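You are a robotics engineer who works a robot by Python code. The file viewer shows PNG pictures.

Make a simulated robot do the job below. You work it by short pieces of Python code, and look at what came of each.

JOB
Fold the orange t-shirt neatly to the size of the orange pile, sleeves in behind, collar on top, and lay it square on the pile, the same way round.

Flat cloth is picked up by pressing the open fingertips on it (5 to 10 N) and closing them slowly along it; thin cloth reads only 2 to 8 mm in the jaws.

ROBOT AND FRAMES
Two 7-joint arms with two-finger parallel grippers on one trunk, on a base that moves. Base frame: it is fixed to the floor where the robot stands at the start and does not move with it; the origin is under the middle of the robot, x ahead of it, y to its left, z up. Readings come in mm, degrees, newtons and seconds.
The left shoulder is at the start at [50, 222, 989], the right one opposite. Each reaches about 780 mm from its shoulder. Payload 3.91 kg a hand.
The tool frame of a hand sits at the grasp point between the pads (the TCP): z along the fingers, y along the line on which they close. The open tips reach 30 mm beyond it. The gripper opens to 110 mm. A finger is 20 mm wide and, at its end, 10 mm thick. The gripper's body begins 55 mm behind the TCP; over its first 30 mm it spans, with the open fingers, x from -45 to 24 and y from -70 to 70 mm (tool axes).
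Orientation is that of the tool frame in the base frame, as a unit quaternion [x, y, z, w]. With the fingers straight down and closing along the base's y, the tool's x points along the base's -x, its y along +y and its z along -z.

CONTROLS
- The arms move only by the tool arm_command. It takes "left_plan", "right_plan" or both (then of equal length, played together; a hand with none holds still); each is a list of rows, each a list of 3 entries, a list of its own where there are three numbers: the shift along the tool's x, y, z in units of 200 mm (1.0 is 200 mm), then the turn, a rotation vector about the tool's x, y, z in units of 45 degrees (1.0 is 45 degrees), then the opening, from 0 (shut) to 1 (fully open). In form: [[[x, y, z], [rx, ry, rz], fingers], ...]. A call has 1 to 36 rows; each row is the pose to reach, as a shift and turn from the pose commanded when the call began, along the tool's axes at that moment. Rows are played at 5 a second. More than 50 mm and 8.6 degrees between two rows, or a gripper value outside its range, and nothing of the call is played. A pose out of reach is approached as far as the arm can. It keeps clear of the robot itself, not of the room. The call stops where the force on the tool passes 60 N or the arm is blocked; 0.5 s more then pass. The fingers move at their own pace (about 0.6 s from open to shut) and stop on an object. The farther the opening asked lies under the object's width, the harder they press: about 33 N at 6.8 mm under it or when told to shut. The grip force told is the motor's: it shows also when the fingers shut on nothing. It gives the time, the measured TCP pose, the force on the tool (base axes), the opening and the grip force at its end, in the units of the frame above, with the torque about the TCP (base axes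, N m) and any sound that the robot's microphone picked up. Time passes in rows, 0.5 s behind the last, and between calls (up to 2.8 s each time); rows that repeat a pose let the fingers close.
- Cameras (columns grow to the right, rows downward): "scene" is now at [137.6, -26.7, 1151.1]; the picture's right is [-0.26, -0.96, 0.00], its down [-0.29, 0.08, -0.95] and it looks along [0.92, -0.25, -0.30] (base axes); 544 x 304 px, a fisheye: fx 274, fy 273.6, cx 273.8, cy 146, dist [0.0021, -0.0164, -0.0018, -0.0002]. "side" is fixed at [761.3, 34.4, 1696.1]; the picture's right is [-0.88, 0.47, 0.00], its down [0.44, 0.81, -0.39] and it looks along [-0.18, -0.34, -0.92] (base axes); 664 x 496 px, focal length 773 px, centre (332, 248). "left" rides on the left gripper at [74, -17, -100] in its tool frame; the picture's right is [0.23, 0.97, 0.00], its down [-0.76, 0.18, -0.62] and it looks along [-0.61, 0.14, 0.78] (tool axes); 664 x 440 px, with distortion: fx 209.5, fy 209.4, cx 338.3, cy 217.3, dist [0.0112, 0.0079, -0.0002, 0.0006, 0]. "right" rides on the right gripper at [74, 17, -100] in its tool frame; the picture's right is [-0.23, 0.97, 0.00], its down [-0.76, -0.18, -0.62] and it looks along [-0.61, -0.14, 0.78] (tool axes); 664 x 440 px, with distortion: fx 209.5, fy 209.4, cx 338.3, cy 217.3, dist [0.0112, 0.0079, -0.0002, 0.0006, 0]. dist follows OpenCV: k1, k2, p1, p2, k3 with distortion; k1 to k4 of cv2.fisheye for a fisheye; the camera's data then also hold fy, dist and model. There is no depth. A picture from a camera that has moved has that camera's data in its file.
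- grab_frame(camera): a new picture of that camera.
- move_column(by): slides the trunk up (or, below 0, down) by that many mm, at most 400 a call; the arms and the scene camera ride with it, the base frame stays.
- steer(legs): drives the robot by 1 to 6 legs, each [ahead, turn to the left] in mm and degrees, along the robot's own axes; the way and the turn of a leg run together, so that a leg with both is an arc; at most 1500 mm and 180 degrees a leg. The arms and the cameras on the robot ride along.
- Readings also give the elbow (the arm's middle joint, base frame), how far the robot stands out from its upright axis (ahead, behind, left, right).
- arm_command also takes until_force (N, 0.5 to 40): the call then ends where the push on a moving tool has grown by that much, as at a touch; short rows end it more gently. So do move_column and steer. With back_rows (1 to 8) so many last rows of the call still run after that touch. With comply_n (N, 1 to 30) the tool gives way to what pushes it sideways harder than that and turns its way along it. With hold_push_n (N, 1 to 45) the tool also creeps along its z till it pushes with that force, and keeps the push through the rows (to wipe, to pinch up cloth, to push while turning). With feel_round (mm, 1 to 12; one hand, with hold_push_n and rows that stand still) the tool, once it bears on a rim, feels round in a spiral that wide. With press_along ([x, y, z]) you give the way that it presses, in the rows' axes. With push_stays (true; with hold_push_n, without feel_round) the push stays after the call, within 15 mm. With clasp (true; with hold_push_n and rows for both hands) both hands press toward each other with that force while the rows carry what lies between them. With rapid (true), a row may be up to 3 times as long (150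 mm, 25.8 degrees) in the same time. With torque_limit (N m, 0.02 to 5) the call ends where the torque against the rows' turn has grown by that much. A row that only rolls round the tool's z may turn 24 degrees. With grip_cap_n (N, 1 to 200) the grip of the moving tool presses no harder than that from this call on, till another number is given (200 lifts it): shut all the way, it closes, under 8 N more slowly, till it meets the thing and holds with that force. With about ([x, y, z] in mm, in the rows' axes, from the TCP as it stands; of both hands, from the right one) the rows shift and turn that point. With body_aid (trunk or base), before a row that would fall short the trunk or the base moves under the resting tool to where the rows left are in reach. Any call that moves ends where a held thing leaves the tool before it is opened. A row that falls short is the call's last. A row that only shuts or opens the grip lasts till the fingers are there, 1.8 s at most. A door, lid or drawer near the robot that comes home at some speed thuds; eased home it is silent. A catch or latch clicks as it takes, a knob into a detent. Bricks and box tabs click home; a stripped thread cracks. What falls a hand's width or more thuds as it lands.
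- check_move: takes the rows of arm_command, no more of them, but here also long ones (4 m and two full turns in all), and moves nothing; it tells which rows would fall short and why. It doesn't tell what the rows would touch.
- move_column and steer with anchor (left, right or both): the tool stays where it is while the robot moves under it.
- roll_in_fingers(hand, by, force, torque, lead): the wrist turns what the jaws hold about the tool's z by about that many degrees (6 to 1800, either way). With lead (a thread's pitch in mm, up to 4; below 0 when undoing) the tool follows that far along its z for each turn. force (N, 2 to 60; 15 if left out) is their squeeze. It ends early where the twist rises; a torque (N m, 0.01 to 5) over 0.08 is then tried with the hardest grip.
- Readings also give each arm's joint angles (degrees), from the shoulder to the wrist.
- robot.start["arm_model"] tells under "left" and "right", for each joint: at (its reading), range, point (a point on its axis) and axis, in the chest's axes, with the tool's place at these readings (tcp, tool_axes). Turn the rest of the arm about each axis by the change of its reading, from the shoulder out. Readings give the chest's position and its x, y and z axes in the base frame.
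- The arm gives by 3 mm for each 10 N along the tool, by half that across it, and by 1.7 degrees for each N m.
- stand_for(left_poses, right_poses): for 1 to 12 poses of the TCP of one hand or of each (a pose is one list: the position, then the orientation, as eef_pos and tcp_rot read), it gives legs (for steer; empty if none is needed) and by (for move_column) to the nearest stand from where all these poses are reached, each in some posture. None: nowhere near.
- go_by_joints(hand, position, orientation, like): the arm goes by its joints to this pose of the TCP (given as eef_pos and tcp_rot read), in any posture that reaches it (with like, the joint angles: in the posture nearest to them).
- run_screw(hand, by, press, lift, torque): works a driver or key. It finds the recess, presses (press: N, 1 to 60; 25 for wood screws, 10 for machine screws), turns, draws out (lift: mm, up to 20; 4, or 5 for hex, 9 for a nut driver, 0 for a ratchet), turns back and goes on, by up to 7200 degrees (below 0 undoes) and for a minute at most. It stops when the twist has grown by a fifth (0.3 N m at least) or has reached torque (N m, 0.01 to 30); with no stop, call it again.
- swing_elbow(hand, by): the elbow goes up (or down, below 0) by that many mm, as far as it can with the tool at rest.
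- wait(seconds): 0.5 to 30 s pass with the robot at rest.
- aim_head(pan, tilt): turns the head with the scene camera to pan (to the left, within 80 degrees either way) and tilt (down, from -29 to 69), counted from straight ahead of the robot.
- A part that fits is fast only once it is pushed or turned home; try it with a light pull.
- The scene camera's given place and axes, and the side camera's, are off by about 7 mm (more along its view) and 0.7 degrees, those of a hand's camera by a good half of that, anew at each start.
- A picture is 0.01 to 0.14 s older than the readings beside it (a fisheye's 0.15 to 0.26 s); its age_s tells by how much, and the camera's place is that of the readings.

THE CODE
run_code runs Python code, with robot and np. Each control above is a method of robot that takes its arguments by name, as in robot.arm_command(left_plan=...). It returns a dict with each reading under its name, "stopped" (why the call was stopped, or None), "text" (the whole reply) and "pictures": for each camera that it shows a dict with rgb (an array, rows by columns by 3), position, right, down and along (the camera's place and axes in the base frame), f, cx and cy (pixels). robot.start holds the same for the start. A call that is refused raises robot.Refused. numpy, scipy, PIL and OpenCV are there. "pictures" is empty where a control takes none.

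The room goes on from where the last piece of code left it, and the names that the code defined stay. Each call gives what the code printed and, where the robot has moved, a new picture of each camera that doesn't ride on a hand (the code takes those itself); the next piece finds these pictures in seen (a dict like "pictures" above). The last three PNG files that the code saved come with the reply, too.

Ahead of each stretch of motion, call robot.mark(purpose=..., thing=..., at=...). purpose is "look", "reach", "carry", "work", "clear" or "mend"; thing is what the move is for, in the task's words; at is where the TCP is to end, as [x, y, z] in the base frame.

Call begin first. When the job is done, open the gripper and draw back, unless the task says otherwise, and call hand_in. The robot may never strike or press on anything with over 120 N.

Request:
begin()

```text
The code runs in /workdir/runs/start0.
time: 0.0
left_eef_pos: [337.9, 49.9, 1109.5]
left_tcp_rot: [0.0, 1.0, 0.0, 0.001]
left_wrist_force: [0.0, 0.0, 0.0]
left_torque: [0.0, 0.0, 0.0]
left_width: 110.0
left_gripper_force: 0.0
left_joint angles: [150.9, 17.6, -109.1, 85.5, -33.6, 98.9, -117.7]
left_elbow: [197.0, 294.0, 1238.0]
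right_eef_pos: [386.2, -268.1, 1111.4]
right_tcp_rot: [0.002, 1.0, -0.001, 0.0]
right_wrist_force: [0.0, 0.0, 0.0]
right_torque: [0.0, 0.0, 0.0]
right_width: 110.0
right_gripper_force: 0.0
right_joint angles: [-18.0, 142.7, 42.8, 84.2, -40.8, 104.0, -150.4]
right_elbow: [139.1, -392.0, 1217.0]
trunk travel left (down, up): [-231.0, 252.0]
robot x, y, heading: [-0.9, 1.5, -0.0]
stands out: [430.0, 290.0, 360.0, 470.0]
chest position: [0.0, -0.0, 988.6]
chest axes: [[1.0, 0.0, 0.0], [0.0, 1.0, 0.0], [0.0, 0.0, 1.0]]
head pan, tilt: [-15.3, 17.6]
at 0 s; pictures: scene, side
```

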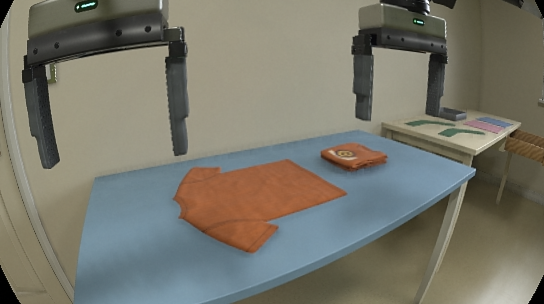

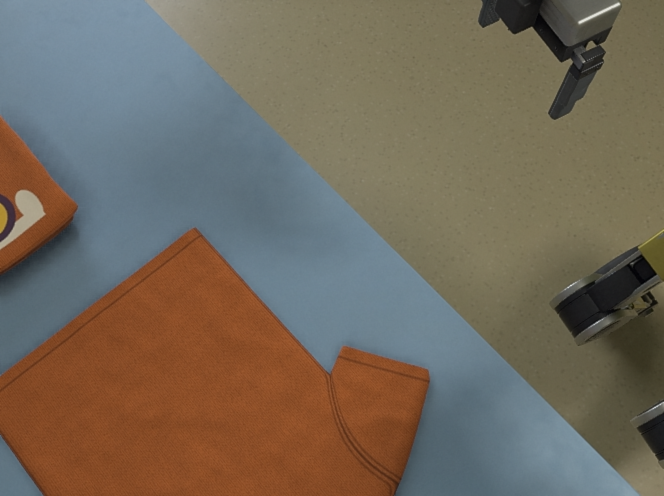

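```python
import numpy as np, cv2, json
from PIL import Image
print(robot.start.keys())
for k,v in robot.start['pictures'].items():
    print(k,{a:(b if a!='rgb' else b.shape) for a,b in v.items()})
print(robot.start['arm_model'])
P={}
for c in ['scene','side','left','right']:
    r=robot.grab_frame(camera=c)
    print(r.keys())
    P[c]=r['pictures'][c]
    print(c,{a:(b if a!='rgb' else b.shape) for a,b in P[c].items()})
Image.fromarray(P['scene']['rgb']).resize((1632,912),Image.LANCZOS).save('scene.png')
Image.fromarray(P['left']['rgb']).resize((1328,880),Image.LANCZOS).save('left.png')
Image.fromarray(P['right']['rgb']).resize((1328,880),Image.LANCZOS).save('right.png')
```

```text
dict_keys(['stopped', 'text', 'time', 'left_eef_pos', 'left_tcp_rot', 'left_wrist_force', 'left_torque', 'left_width', 'left_gripper_force', 'left_joint angles', 'left_elbow', 'right_eef_pos', 'right_tcp_rot', 'right_wrist_force', 'right_torque', 'right_width', 'right_gripper_force', 'right_joint angles', 'right_elbow', 'trunk travel left (down, up)', 'robot x, y, heading', 'stands out', 'chest position', 'chest axes', 'head pan, tilt', 'pictures', 'arm_model'])
scene {'position': array([ 137.6,  -26.7, 1151.1]), 'right': array([-0.2641, -0.9645,  0.    ]), 'down': array([-0.2919,  0.0799, -0.9531]), 'along': array([ 0.9193, -0.2517, -0.3026]), 'f': 274.0, 'cx': 273.8, 'cy': 146.0, 'fy': 273.6, 'dist': array([ 0.0021, -0.0164, -0.0018, -0.0002]), 'model': 'fisheye', 'age_s': 0.21, 'rgb': (304, 544, 3)}
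right {'position': array([ 313.7, -250.8, 1211.3]), 'right': array([0.2303, 0.9731, 0.    ]), 'down': array([ 0.7606, -0.1801,  0.6237]), 'along': array([ 0.607 , -0.1436, -0.7816]), 'f': 209.5, 'cx': 338.3, 'cy': 217.3, 'fy': 209.4, 'dist': array([ 0.0112,  0.0079, -0.0002,  0.0006,  0.    ]), 'model': 'radial', 'age_s': 0.022, 'rgb': (440, 664, 3)}
left {'position': array([ 263.5,   32.4, 1209.5]), 'right': array([-2.280e-01,  9.737e-01,  9.000e-04]), 'down': array([0.7604, 0.1774, 0.6247]), 'along': array([ 0.608 ,  0.1431, -0.7809]), 'f': 209.5, 'cx': 338.3, 'cy': 217.3, 'fy': 209.4, 'dist': array([ 0.0112,  0.0079, -0.0002,  0.0006,  0.    ]), 'model': 'radial', 'age_s': 0.047, 'rgb': (440, 664, 3)}
side {'position': array([ 761.3,   34.4, 1696.1]), 'right': array([-0.8801,  0.4747,  0.    ]), 'down': array([ 0.4381,  0.8121, -0.3854]), 'along': array([-0.183 , -0.3392, -0.9227]), 'f': 773.3, 'cx': 332.0, 'cy': 248.0, 'age_s': 0.045, 'rgb': (496, 664, 3)}
{'left': {'at': [150.85, 17.61, -109.07, 85.48, -33.64, 98.92, -117.72], 'range': [[-66.0, 170.0], [-23.0, 147.0], [-147.0, 147.0], [2.0, 144.0], [-164.0, 164.0], [-115.0, 115.0], [-172.0, 172.0]], 'point': [[50.0, 157.8, 0.0], [50.0, 222.2, 0.0], [91.4, 249.3, 74.3], [196.6, 294.3, 249.5], [247.6, 221.2, 280.4], [337.7, 50.0, 310.9], [337.7, 49.9, 255.9]], 'axis': [[0.0, -1.0, 0.0], [-0.8734, 0.0, 0.487], [-0.4642, -0.3026, -0.8324], [0.7773, 0.3114, -0.5466], [-0.4599, 0.8742, -0.156], [0.8849, 0.4657, 0.0007], [-0.001, 0.0005, 1.0]], 'slides': [False, False, False, False, False, False, False], 'tcp': [337.9, 49.9, 120.9], 'tool_axes': [[-1.0, -0.0007, -0.001], [-0.0007, 1.0, -0.0005], [0.001, -0.0005, -1.0]]}, 'right': {'at': [-17.95, 142.69, 42.83, 84.17, -40.79, 104.04, -150.43], 'range': [[-66.0, 170.0], [-23.0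, 147.0], [-147.0, 147.0], [2.0, 144.0], [-164.0, 164.0], [-115.0, 115.0], [-172.0, 172.0]], 'point': [[50.0, -157.8, 0.0], [50.0, -222.2, 0.0], [71.9, -276.3, 67.6], [139.5, -391.8, 228.5], [220.6, -361.0, 265.5], [386.1, -267.7, 312.9], [386.1, -267.8, 257.9]], 'axis': [[0.0, -1.0, 0.0], [-0.9513, 0.0, 0.3083], [0.2452, -0.6061, 0.7567], [-0.5098, 0.5833, 0.6324], [0.8453, 0.4765, 0.2419], [-0.4906, 0.8714, -0.0019], [0.0004, -0.002, -1.0]], 'slides': [False, False, False, False, False, False, False], 'tcp': [386.2, -268.1, 122.9], 'tool_axes': [[-1.0, 0.0032, -0.0004], [0.0032, 1.0, -0.002], [0.0004, -0.002, -1.0]]}}
dict_keys(['stopped', 'text', 'taken', 'pictures'])
scene {'position': array([ 137.6,  -26.7, 1151.1]), 'right': array([-0.2641, -0.9645,  0.    ]), 'down': array([-0.2919,  0.0799, -0.9531]), 'along': array([ 0.9193, -0.2517, -0.3026]), 'f': 274.0, 'cx': 273.8, 'cy': 146.0, 'fy': 273.6, 'dist': array([ 0.0021, -0.0164, -0.0018, -0.0002]), 'model': 'fisheye', 'age_s': 0.21, 'rgb': (304, 544, 3)}
dict_keys(['stopped', 'text', 'taken', 'pictures'])
side {'position': array([ 761.3,   34.4, 1696.1]), 'right': array([-0.8801,  0.4747,  0.    ]), 'down': array([ 0.4381,  0.8121, -0.3854]), 'along': array([-0.183 , -0.3392, -0.9227]), 'f': 773.3, 'cx': 332.0, 'cy': 248.0, 'age_s': 0.045, 'rgb': (496, 664, 3)}
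dict_keys(['stopped', 'text', 'taken', 'pictures'])
left {'position': array([ 263.5,   32.4, 1209.5]), 'right': array([-2.280e-01,  9.737e-01,  9.000e-04]), 'down': array([0.7604, 0.1774, 0.6247]), 'along': array([ 0.608 ,  0.1431, -0.7809]), 'f': 209.5, 'cx': 338.3, 'cy': 217.3, 'fy': 209.4, 'dist': array([ 0.0112,  0.0079, -0.0002,  0.0006,  0.    ]), 'model': 'radial', 'age_s': 0.047, 'rgb': (440, 664, 3)}
dict_keys(['stopped', 'text', 'taken', 'pictures'])
right {'position': array([ 313.7, -250.8, 1211.3]), 'right': array([0.2303, 0.9731, 0.    ]), 'down': array([ 0.7606, -0.1801,  0.6237]), 'along': array([ 0.607 , -0.1436, -0.7816]), 'f': 209.5, 'cx': 338.3, 'cy': 217.3, 'fy': 209.4, 'dist': array([ 0.0112,  0.0079, -0.0002,  0.0006,  0.    ]), 'model': 'radial', 'age_s': 0.022, 'rgb': (440, 664, 3)}
at 0 s; pictures: scene.png, left.png, right.png
```

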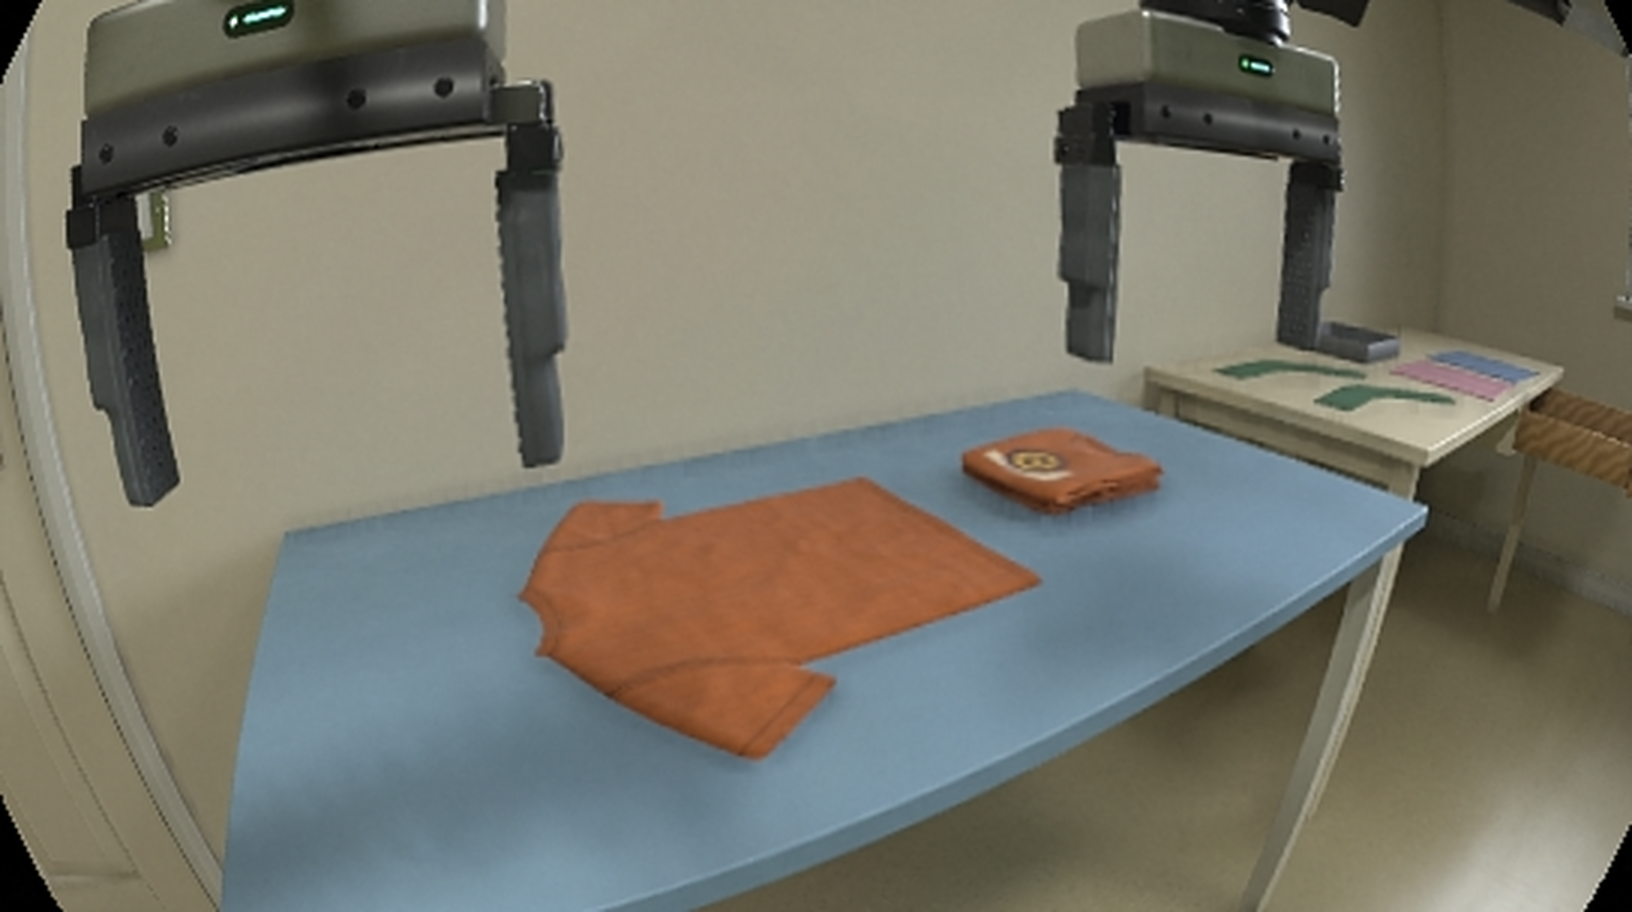

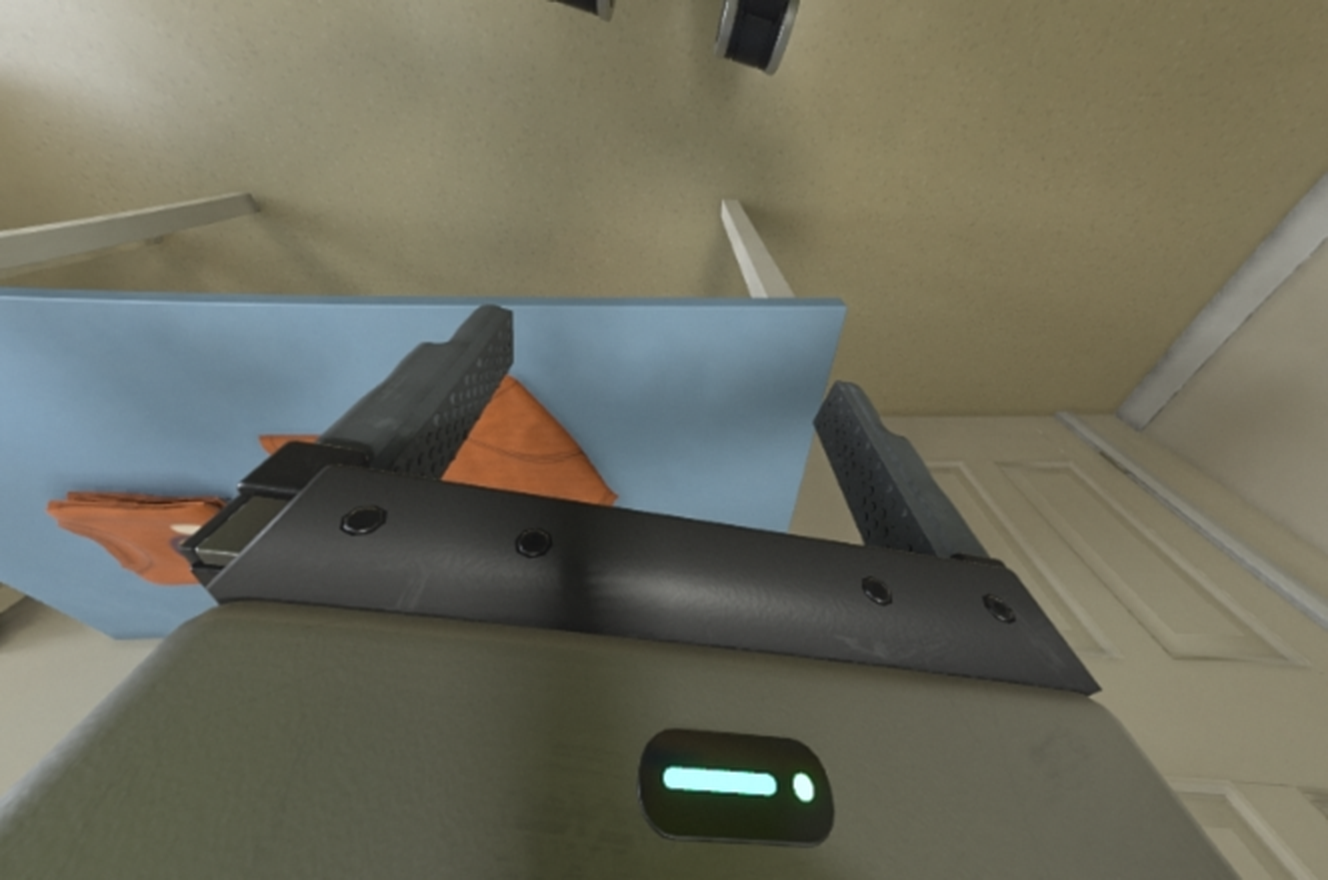

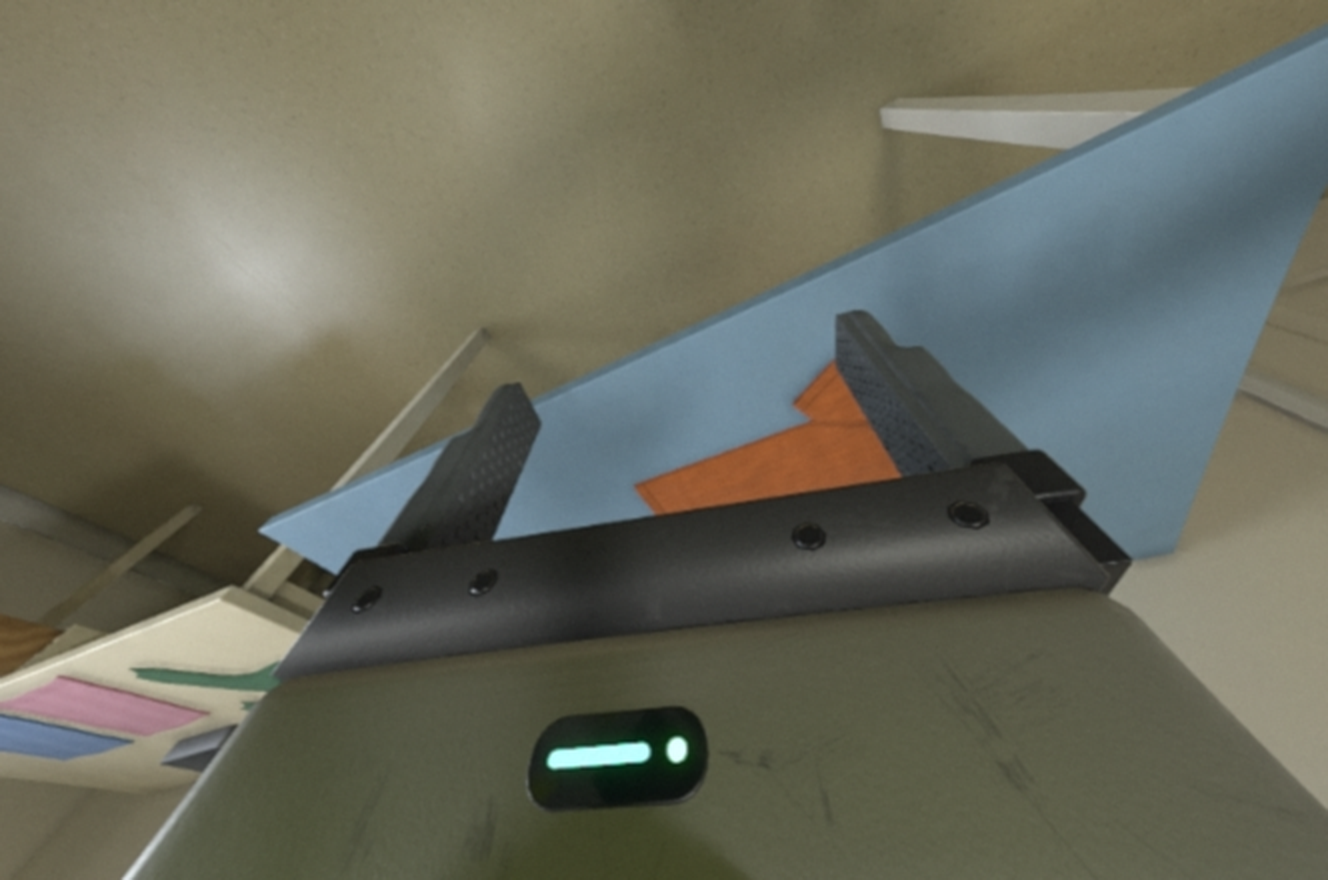

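```python
from scipy.spatial.transform import Rotation as Rot
def camR(c): return np.array([c['right'],c['down'],c['along']],float)  # rows
def Kof(c): return np.array([[c['f'],0,c['cx']],[0,c.get('fy',c['f']),c['cy']],[0,0,1]],float)
def rays(c,uv):
    uv=np.array(uv,float).reshape(-1,1,2)
    if c.get('model')=='fisheye':
        n=cv2.fisheye.undistortPoints(uv,Kof(c),np.array(c['dist'],float)).reshape(-1,2)
    elif c.get('model')=='radial':
        n=cv2.undistortPoints(uv,Kof(c),np.array(c['dist'],float)).reshape(-1,2)
    else:
        n=(uv.reshape(-1,2)-[c['cx'],c['cy']])/c['f']
    d=np.c_[n,np.ones(len(n))]@camR(c)
    return d/np.linalg.norm(d,axis=1)[:,None]
def proj(c,X):
    X=np.array(X,float).reshape(-1,3)
    p=(X-c['position'])@camR(c).T
    z=np.maximum(p[:,2],1e-6)
    x=p[:,0]/z;y=p[:,1]/z
    if c.get('model')=='fisheye':
        r=np.hypot(p[:,0],p[:,1]);th=np.arctan2(r,p[:,2]);k=c['dist']
        td=th*(1+k[0]*th**2+k[1]*th**4+k[2]*th**6+k[3]*th**8)
        x=td*p[:,0]/np.maximum(r,1e-9);y=td*p[:,1]/np.maximum(r,1e-9)
    elif c.get('model')=='radial':
        k1,k2,p1,p2,k3=c['dist'];r2=x*x+y*y;s=1+k1*r2+k2*r2*r2+k3*r2**3
        x,y=x*s+2*p1*x*y+p2*(r2+2*x*x),y*s+p1*(r2+2*y*y)+2*p2*x*y
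    uv=np.c_[x*c['f']+c['cx'],y*c.get('fy',c['f'])+c['cy']]
    if c.get('model')!='fisheye': uv[p[:,2]<=1]=-1000
    return uv
def onplane(c,uv,z):
    d=rays(c,uv);t=(z-c['position'][2])/d[:,2]
    return c['position']+d*t[:,None]
def tri(obs):
    A=np.zeros((3,3));b=np.zeros(3);L=[]
    for c,uv in obs:
        d=rays(c,uv)[0];M=np.eye(3)-np.outer(d,d);A+=M;b+=M@c['position'];L.append((M,c['position']))
    X=np.linalg.solve(A,b)
    return X,[round(float(np.linalg.norm(M@(X-p))),1) for M,p in L]
def up(u,v,s): return ((u+.5)/s-.5,(v+.5)/s-.5)
S,D,L_,R_=P['scene'],P['side'],P['left'],P['right']
print('hem near',tri([(S,up(1042,580,3)),(D,(196,228)),(L_,up(259,437,2)),(R_,up(636,486,2))]))
print('cuff in',tri([(S,up(835,679,3)),(D,(343,346)),(R_,up(794,404,2))]))
print('cuff out',tri([(S,up(762,759,3)),(D,(429,370)),(L_,up(510,376,2))]))
print('armpit',tri([(S,up(803,664,3)),(D,(331,373)),(R_,up(811,421,2))]))
print('table corner near right',tri([(S,up(1427,509,3)),(R_,up(260,529,2))]))
print('table corner far right',tri([(S,up(1075,391,3)),(L_,up(114,638,2))]))
print('table corner far left',tri([(S,up(287,533,3)),(R_,up(1176,551,2))]))
print('neck',tri([(S,up(537,655,3)),(L_,up(618,497,2))]))
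```

```text
hem near (array([ 719.63975788, -403.94446598,  794.13099381]), [10.4, 2.6, 7.5, 4.7])
cuff in (array([ 630.62558701, -176.78006259,  793.93905432]), [6.5, 2.0, 6.1])
cuff out (array([ 554.14968248, -101.14041302,  792.05901534]), [4.5, 3.9, 6.2])
armpit (array([ 659.49572078, -157.20856729,  793.47757964]), [4.6, 0.5, 4.8])
table corner near right (array([ 630.56658202, -893.75916055,  842.89778948]), [5.6, 5.6])
table corner far right (array([1158.1831142 , -700.1428045 ,  857.89326476]), [0.1, 0.1])
table corner far left (array([1075.10116018,  406.74295204,  777.21278415]), [0.4, 0.4])
neck (array([706.27216305,  51.37472833, 804.18008892]), [0.2, 0.2])
at 0 s; pictures: none, as the robot has not moved
```

```python
def topview(c,z,xr=(400,1200),yr=(-900,300),s=1.0,grid=100,pts=None,fn=None):
    # picture up = +x, left = +y
    H=int((xr[1]-xr[0])*s);W=int((yr[1]-yr[0])*s)
    xs=xr[1]-(np.arange(H)+.5)/s;ys=yr[1]-(np.arange(W)+.5)/s
    X,Y=np.meshgrid(xs,ys,indexing='ij')
    uv=proj(c,np.c_[X.ravel(),Y.ravel(),np.full(X.size,z)]).astype(np.float32)
    im=cv2.remap(np.ascontiguousarray(c['rgb']),uv[:,0].reshape(H,W),uv[:,1].reshape(H,W),cv2.INTER_CUBIC)
    if grid:
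        ov=im.copy()
        for x in range(int(np.ceil(xr[0]/grid)*grid),int(xr[1]),grid):
            r=int((xr[1]-x)*s);cv2.line(ov,(0,r),(W,r),(255,255,255),1)
        for y in range(int(np.ceil(yr[0]/grid)*grid),int(yr[1]),grid):
            q=int((yr[1]-y)*s);cv2.line(ov,(q,0),(q,H),(255,255,255),1)
        im=cv2.addWeighted(im,.7,ov,.3,0)
        for x in range(int(np.ceil(xr[0]/grid)*grid),int(xr[1]),grid):
            cv2.putText(im,str(x),(2,int((xr[1]-x)*s)-2),0,.45,(255,255,0),1)
        for y in range(int(np.ceil(yr[0]/grid)*grid),int(yr[1]),grid):
            cv2.putText(im,str(y),(int((yr[1]-y)*s)+2,12),0,.45,(255,255,0),1)
    if pts is not None:
        for p in pts: cv2.circle(im,(int((yr[1]-p[1])*s),int((xr[1]-p[0])*s)),3,(0,255,0),-1)
    if fn: Image.fromarray(im).save(fn)
    return im
topview(S,793,xr=(350,1250),yr=(-1100,400),fn='a.png')
topview(D,793,xr=(350,1250),yr=(-1100,400),fn='b.png')
Image.fromarray(S['rgb'][125:190,305:405]).resize((1400,910),Image.BICUBIC).save('c.png')
```

```text
at 0 s; pictures: a.png, b.png, c.png
```

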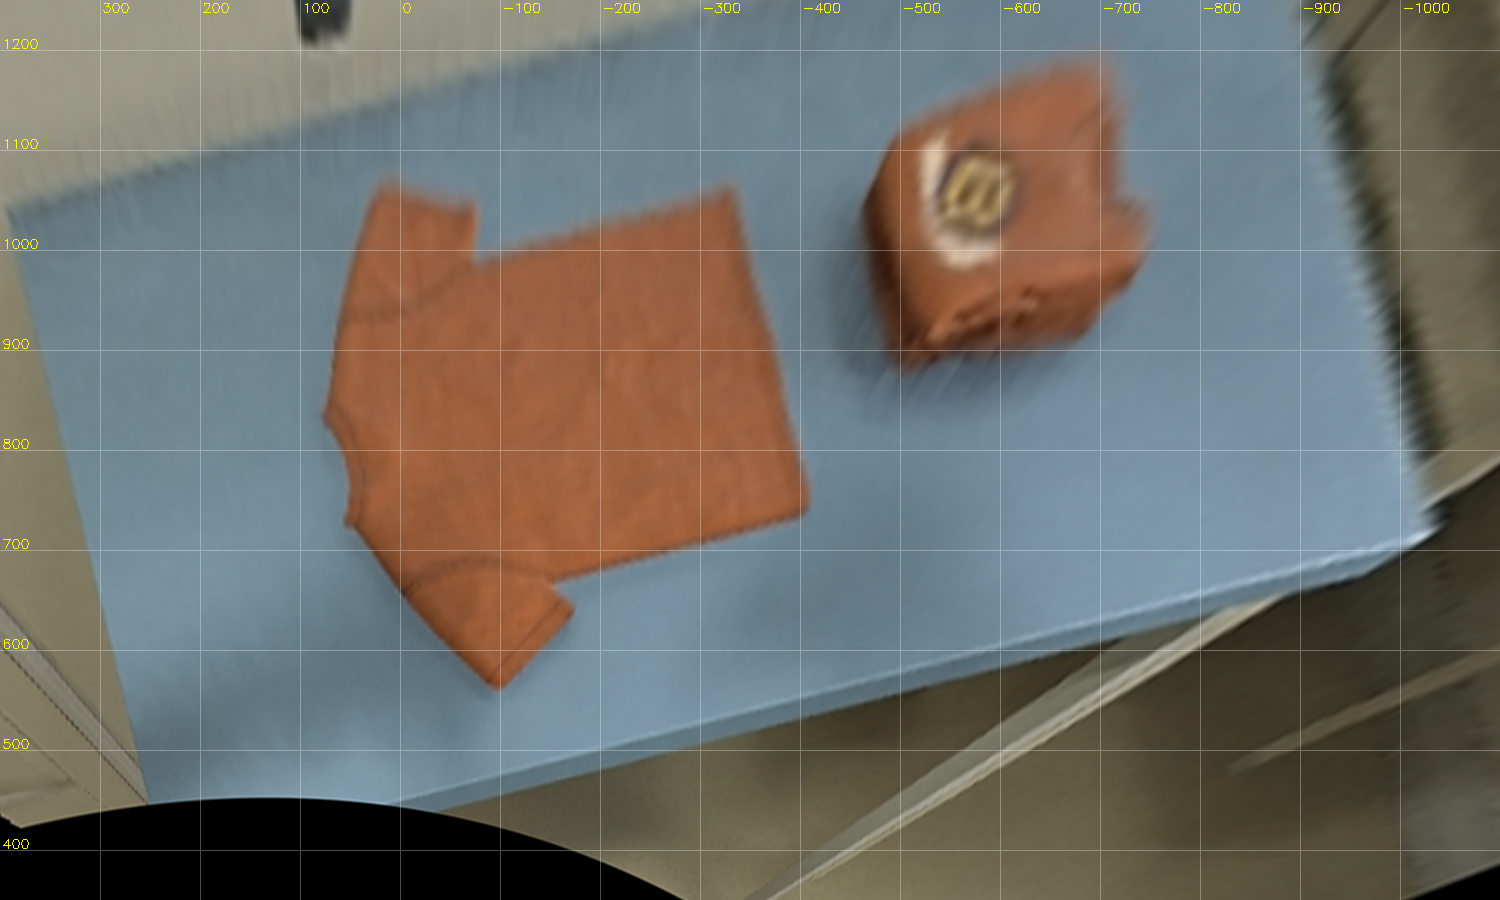

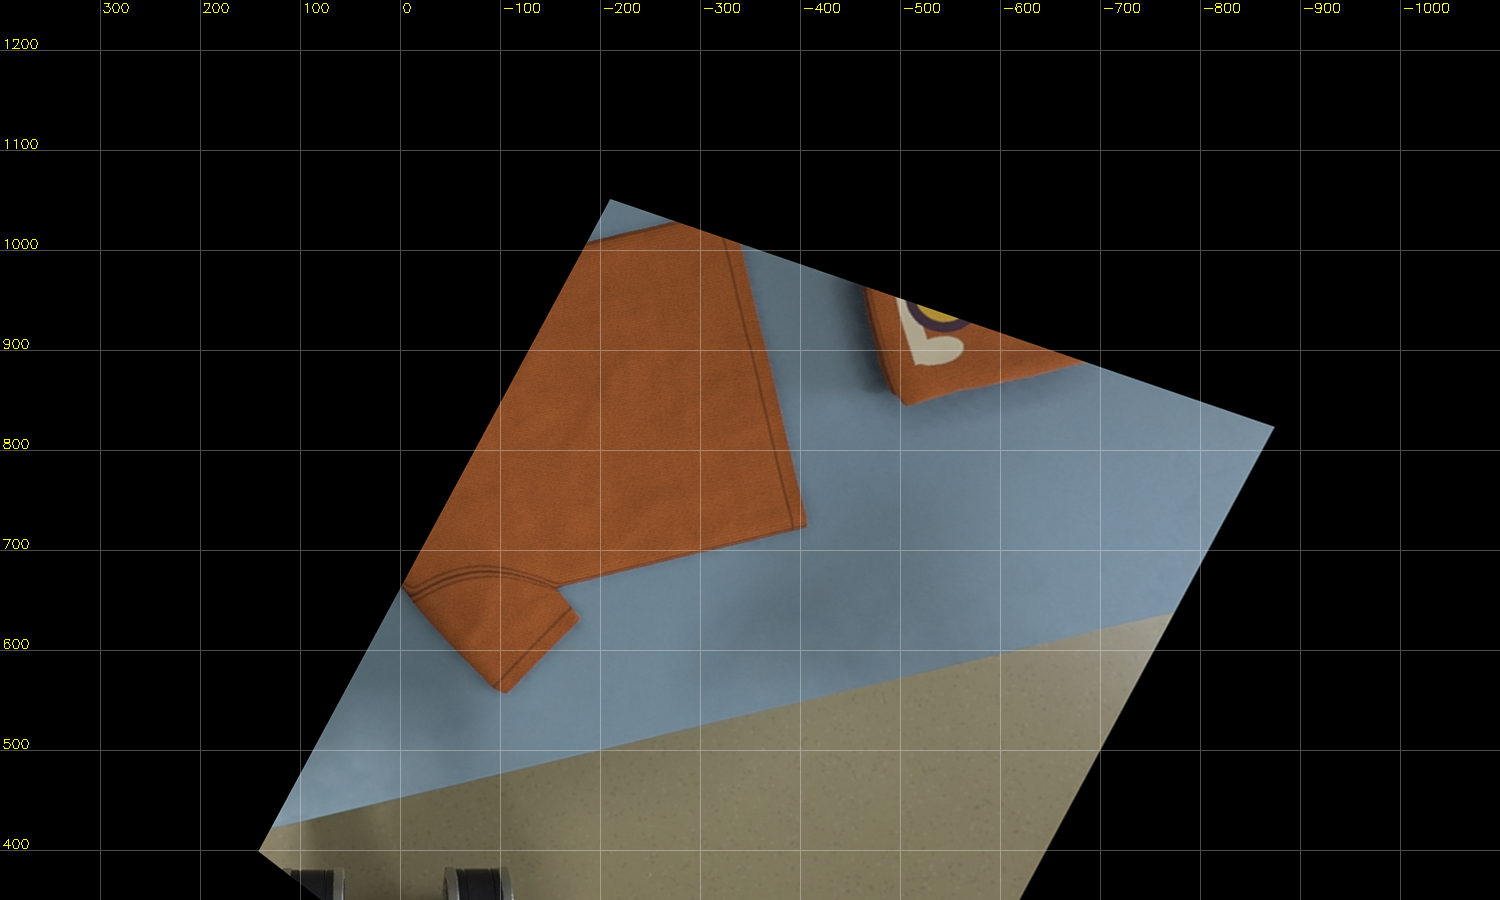

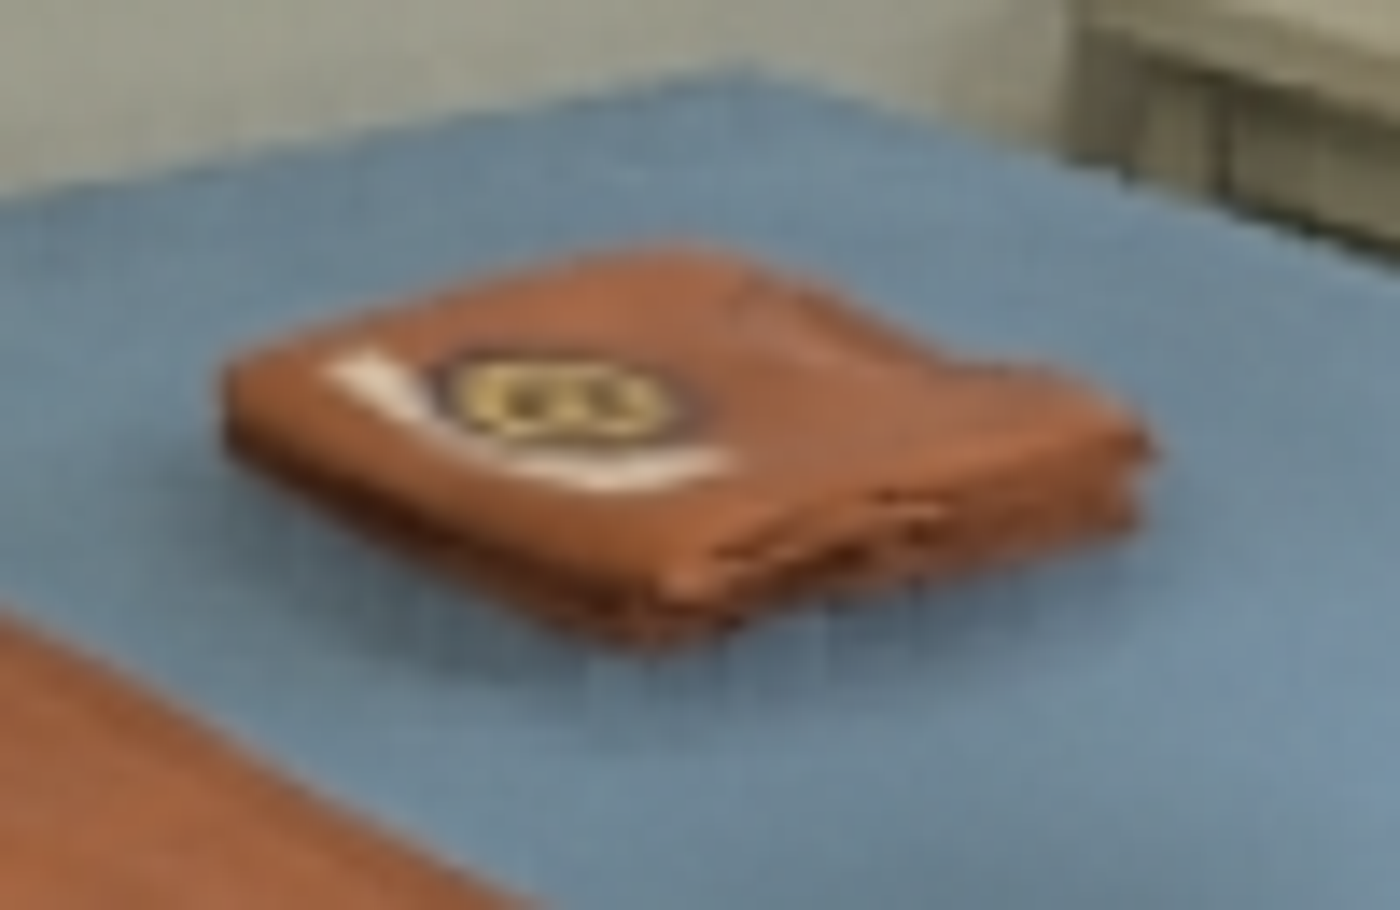

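```python
e=onplane(D,[(146,0),(638,495)],793);print(e)
U=e[0]-e[1];U/=np.linalg.norm(U);V=np.array([-U[1],U[0],0]);print(U,V,np.degrees(np.arctan2(V[1],V[0])))
def uv_(X): 
    X=np.array(X,float).reshape(-1,3);return np.round(np.c_[X@U,X@V,X[:,2]],1)
def W(u,v,z): return U*u+V*v+np.array([0,0,z])
print('edge',uv_(e))
print('wheels',onplane(D,[(590,305),(660,435)],75), onplane(L_,[up(757,30,2),up(580,0,2)],75))
print('legs',uv_(onplane(L_,[up(730,203,2),up(252,200,2)],0)),uv_(onplane(R_,[up(884,115,2),up(485,330,2)],0)))
def sc(x,y): return (305+(x+.5)/14-.5,125+(y+.5)/14-.5)
X,er=tri([(S,sc(668,590)),(D,(77,207))]);print('pile corner',uv_(X),er)
X,er=tri([(S,sc(600,488)),(D,(46,213))]);print('print corner',uv_(X),er)
X,er=tri([(S,sc(730,460)),(D,(22,190))]);print('print head',uv_(X),er)
for z in (825,835,845):
    print(z,uv_(onplane(S,[sc(225,370),sc(690,240),sc(1150,430),sc(668,570)],z)))
print(uv_(onplane(S,[sc(225,455),sc(650,655),sc(1135,530)],793)))
print(uv_(onplane(D,[(196,228),(331,373),(343,346),(429,370),(397,492),(0,377),(0,430),(45,495)],793)))
def quat(Rm): return Rot.from_matrix(Rm).as_quat()
Z=np.array([0,0,1.])
def ori(yaw=0,tilt=0,side=0):
    # yaw 0: fingers down, closing along u, camera toward robot. tilt>0: fingers point away from the robot (+v). side>0: fingers point toward +u
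    R0=np.c_[-V,-U,-Z]
    return Rot.from_rotvec(-V*np.radians(side)).as_matrix()@Rot.from_rotvec(U*np.radians(tilt)).as_matrix()@Rot.from_rotvec(Z*np.radians(yaw)).as_matrix()@R0
print(ori(0,20,0)[:,2]@V, ori(0,0,20)[:,2]@U, np.linalg.det(ori()))
for t in (0,15,30):
    r=robot.stand_for(left_poses=[list(W(235,1000,823))+list(quat(ori(0,t))),list(W(235,545,823))+list(quat(ori()))],right_poses=[list(W(545,915,823))+list(quat(ori())),list(W(545,630,823))+list(quat(ori()))])
    print(t,r)
```

```text
[[ 634.93638292 -772.32220483  793.        ]
 [ 423.36932357  127.69358074  793.        ]]
[ 0.22883296 -0.9734657   0.        ] [0.9734657  0.22883296 0.        ] 13.228372970299114
edge [[897.1 441.4 793. ]
 [-27.4 441.4 793. ]]
wheels [[   3.95233554 -171.77419653   75.        ]
 [  42.64922542  127.79752712   75.        ]] [[ 133.93944027  161.54289082   75.        ]
 [ 172.768913   -174.88586466   75.        ]]
legs [[-107.1  472.5    0. ]
 [1093.1  475.9    0. ]] [[ -89.9  488.9    0. ]
 [1091.5  479.1    0. ]]
pile corner [[663.7 709.4 826.9]] [0.8, 0.8]
print corner [[673.3 743.4 839.9]] [1.8, 1.8]
print head [[722.2 748.  836.6]] [1.4, 1.4]
825 [[673.2 892.  825. ]
 [877.4 920.6 825. ]
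 [865.3 727.1 825. ]
 [675.1 722.  825. ]]
835 [[654.3 868.6 835. ]
 [852.2 896.3 835. ]
 [840.5 708.7 835. ]
 [656.2 703.7 835. ]]
845 [[635.4 845.1 845. ]
 [827.1 872.  845. ]
 [815.7 690.3 845. ]
 [637.3 685.5 845. ]]
[[687.9 908.1 793. ]
 [691.3 740.6 793. ]
 [872.4 732.8 793. ]]
[[559.1 610.4 793. ]
 [303.6 606.1 793. ]
 [318.6 573.5 793. ]
 [229.1 516.7 793. ]
 [153.5 640.5 793. ]
 [559.8 902.3 793. ]
 [506.7 935.7 793. ]
 [411.9 936.8 793. ]]
0.34202014332566877 0.3420201433256687 0.9999999999999999
0 {'stopped': None, 'text': 'legs: None\nby: None', 'legs': None, 'by': None, 'pictures': {}}
15 {'stopped': None, 'text': 'legs: None\nby: None', 'legs': None, 'by': None, 'pictures': {}}
30 {'stopped': None, 'text': 'legs: None\nby: None', 'legs': None, 'by': None, 'pictures': {}}
at 0 s; pictures: scene, side
```

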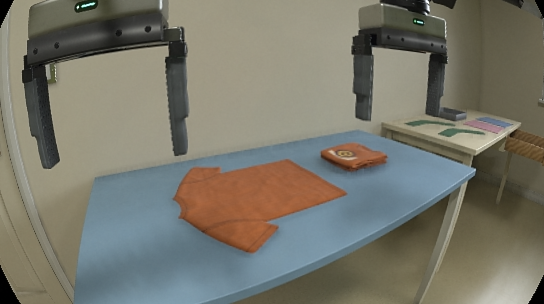

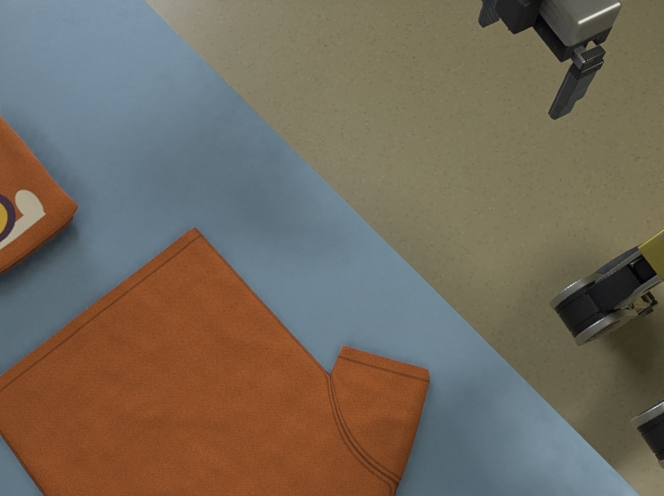

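```python
print('knees',tri([(D,(590,305)),(L_,up(580,0,2))]),tri([(D,(660,435)),(L_,up(757,30,2))]))
def legs_end(legs,x=-0.9,y=1.5,h=0.0):
    h=np.radians(h)
    for a,t in legs:
        t=np.radians(t)
        if abs(t)<1e-6: x+=a*np.cos(h);y+=a*np.sin(h)
        else:
            r=a/t;x+=r*(np.sin(h+t)-np.sin(h));y+=-r*(np.cos(h+t)-np.cos(h))
        h+=t
    return x,y,np.degrees(h)
for v in (700,800,850,900,950,1000):
  for t in (0,30):
    r=robot.stand_for(left_poses=[list(W(235,v,823))+list(quat(ori(0,t)))],right_poses=[list(W(545,v-85,823))+list(quat(ori(0,t)))])
    if r['legs'] is not None:
        x,y,h=legs_end(r['legs']);print(v,t,r['legs'],r['by'],uv_([x,y,0]),h)
    else: print(v,t,None)
```

```text
knees (array([ 205.24300018, -107.3973037 ,  500.86632894]), [10.3, 10.3]) (array([168.48098574, 119.92018874, 363.34169212]), [8.9, 8.9])
700 0 [[0.0, -45.0], [318.2, 0.0], [0.0, 45.0]] 0.0 [[268.9 167.    0. ]] 0.0
700 30 [[0.0, -45.0], [212.1, 0.0], [0.0, 45.0]] 0.0 [[178.7 111.1   0. ]] 0.0
800 0 [[0.0, -21.8], [403.9, 0.0], [0.0, 21.8]] -100.0 [[230.2 330.2   0. ]] 0.0
800 30 [[0.0, -45.0], [318.2, 0.0], [0.0, 45.0]] 0.0 [[268.9 167.    0. ]] 0.0
850 0 [[0.0, -31.0], [437.3, 0.0], [0.0, 31.0]] -100.0 [[303.4 312.8   0. ]] 0.0
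850 30 [[0.0, -26.6], [335.4, 0.0], [0.0, 26.6]] 0.0 [[213.2 257.    0. ]] 0.0
900 0 [[0.0, -21.8], [403.9, 0.0], [0.0, 21.8]] -100.0 [[230.2 330.2   0. ]] 0.0
900 30 [[0.0, -21.8], [403.9, 0.0], [0.0, 21.8]] -100.0 [[230.2 330.2   0. ]] 0.0
950 0 None
950 30 [[0.0, -31.0], [437.3, 0.0], [0.0, 31.0]] -100.0 [[303.4 312.8   0. ]] 0.0
1000 0 None
1000 30 [[0.0, -21.8], [403.9, 0.0], [0.0, 21.8]] -100.0 [[230.2 330.2   0. ]] 0.0
at 0 s; pictures: scene, side
```

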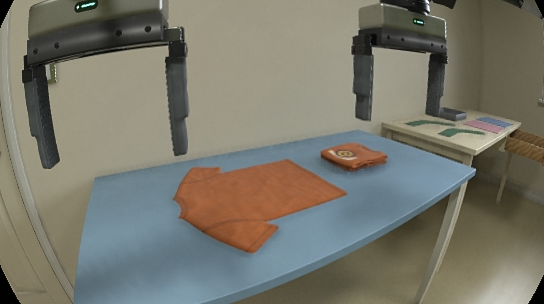

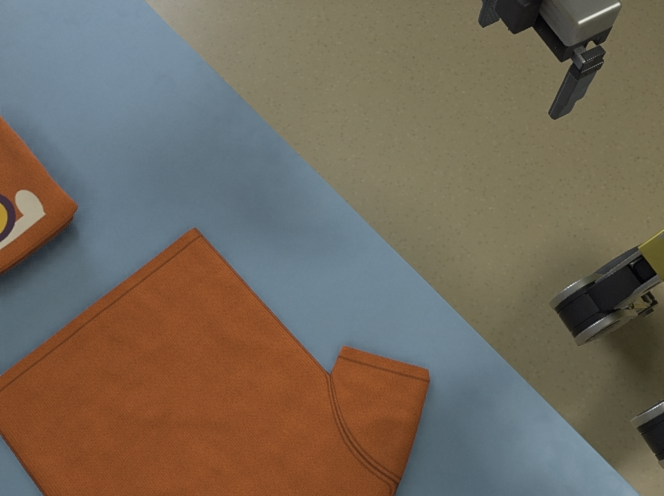

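```python
from scipy.optimize import fsolve
HD=np.degrees(np.arctan2(V[1],V[0]))
tg=W(405,215,0)
def f(p):
    x,y,h=legs_end([[80,-p[0]],[p[1],0],[130,p[0]+HD]]);return [x-tg[0],y-tg[1]]
p=fsolve(f,[60,300]);legs=[[80,-float(p[0])],[float(p[1]),0],[130,float(p[0]+HD)]];print(legs)
robot.mark(purpose='reach',thing='orange t-shirt',at=[float(tg[0]+330),float(tg[1]+120),1110.])
r=robot.steer(legs=legs);print(r['text'])
robot.mark(purpose='look',thing='orange t-shirt and orange pile',at=[float(a) for a in r['left_eef_pos']])
r=robot.aim_head(pan=-6,tilt=46);print(r['text'])
last=r
def grab(*cs):
    return [robot.grab_frame(camera=c)['pictures'][c] for c in cs]
S1,D1,L1,R1=grab('scene','side','left','right')
def big(c,fn,s=2): Image.fromarray(c['rgb']).resize((c['rgb'].shape[1]*s,c['rgb'].shape[0]*s),Image.LANCZOS).save(fn)
big(S1,'a.png',3);big(L1,'b.png');big(R1,'c.png')
```

```text
[[80, -63.24953814641931], [286.3820337340222, 0], [130, 76.47791111671843]]
time: 8.1
left_eef_pos: [616.7, -218.6, 1109.3]
left_tcp_rot: [-0.118, 0.993, 0.0, 0.001]
left_wrist_force: [-1.2, -0.1, 0.5]
left_torque: [0.08, -0.28, -0.11]
left_width: 110.0
left_gripper_force: 0.1
left_joint angles: [150.8, 17.6, -108.9, 85.5, -33.7, 98.9, -117.6]
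left_elbow: [423.0, -13.0, 1238.0]
right_eef_pos: [738.1, -516.1, 1111.5]
right_tcp_rot: [-0.116, 0.993, -0.001, 0.0]
right_wrist_force: [0.1, -0.4, 1.2]
right_torque: [0.05, 0.14, -0.02]
right_width: 110.0
right_gripper_force: 0.2
right_joint angles: [-18.0, 142.8, 42.9, 84.1, -40.8, 104.0, -150.4]
right_elbow: [527.0, -694.0, 1217.0]
trunk travel left (down, up): [-231.0, 252.0]
robot x, y, heading: [299.4, -347.2, 13.3]
stands out: [430.0, 290.0, 360.0, 470.0]
chest position: [299.9, -345.5, 988.5]
chest axes: [[0.9725, 0.2329, -0.0001], [-0.2329, 0.9725, 0.0002], [0.0001, -0.0001, 1.0]]
head pan, tilt: [-15.3, 17.6]
time: 9.5
left_eef_pos: [616.7, -218.3, 1109.3]
left_tcp_rot: [-0.118, 0.993, 0.0, 0.001]
left_wrist_force: [-1.4, 0.1, 0.9]
left_torque: [0.06, -0.3, -0.11]
left_width: 110.0
left_gripper_force: 0.0
left_joint angles: [150.8, 17.6, -108.9, 85.5, -33.7, 98.9, -117.6]
left_elbow: [423.0, -13.0, 1238.0]
right_eef_pos: [738.1, -515.8, 1111.5]
right_tcp_rot: [-0.116, 0.993, -0.001, 0.0]
right_wrist_force: [-0.1, -0.4, 0.9]
right_torque: [0.07, 0.11, 0.0]
right_width: 110.0
right_gripper_force: 0.0
right_joint angles: [-18.0, 142.8, 42.9, 84.1, -40.8, 104.0, -150.4]
right_elbow: [527.0, -694.0, 1217.0]
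trunk travel left (down, up): [-231.0, 252.0]
robot x, y, heading: [299.5, -347.2, 13.3]
stands out: [430.0, 290.0, 360.0, 470.0]
chest position: [299.9, -345.4, 988.6]
chest axes: [[0.9725, 0.2331, 0.0], [-0.2331, 0.9725, 0.0], [0.0, 0.0, 1.0]]
head pan, tilt: [-6.0, 46.0]
at 9 s; pictures: scene, side, a.png, b.png, c.png
```

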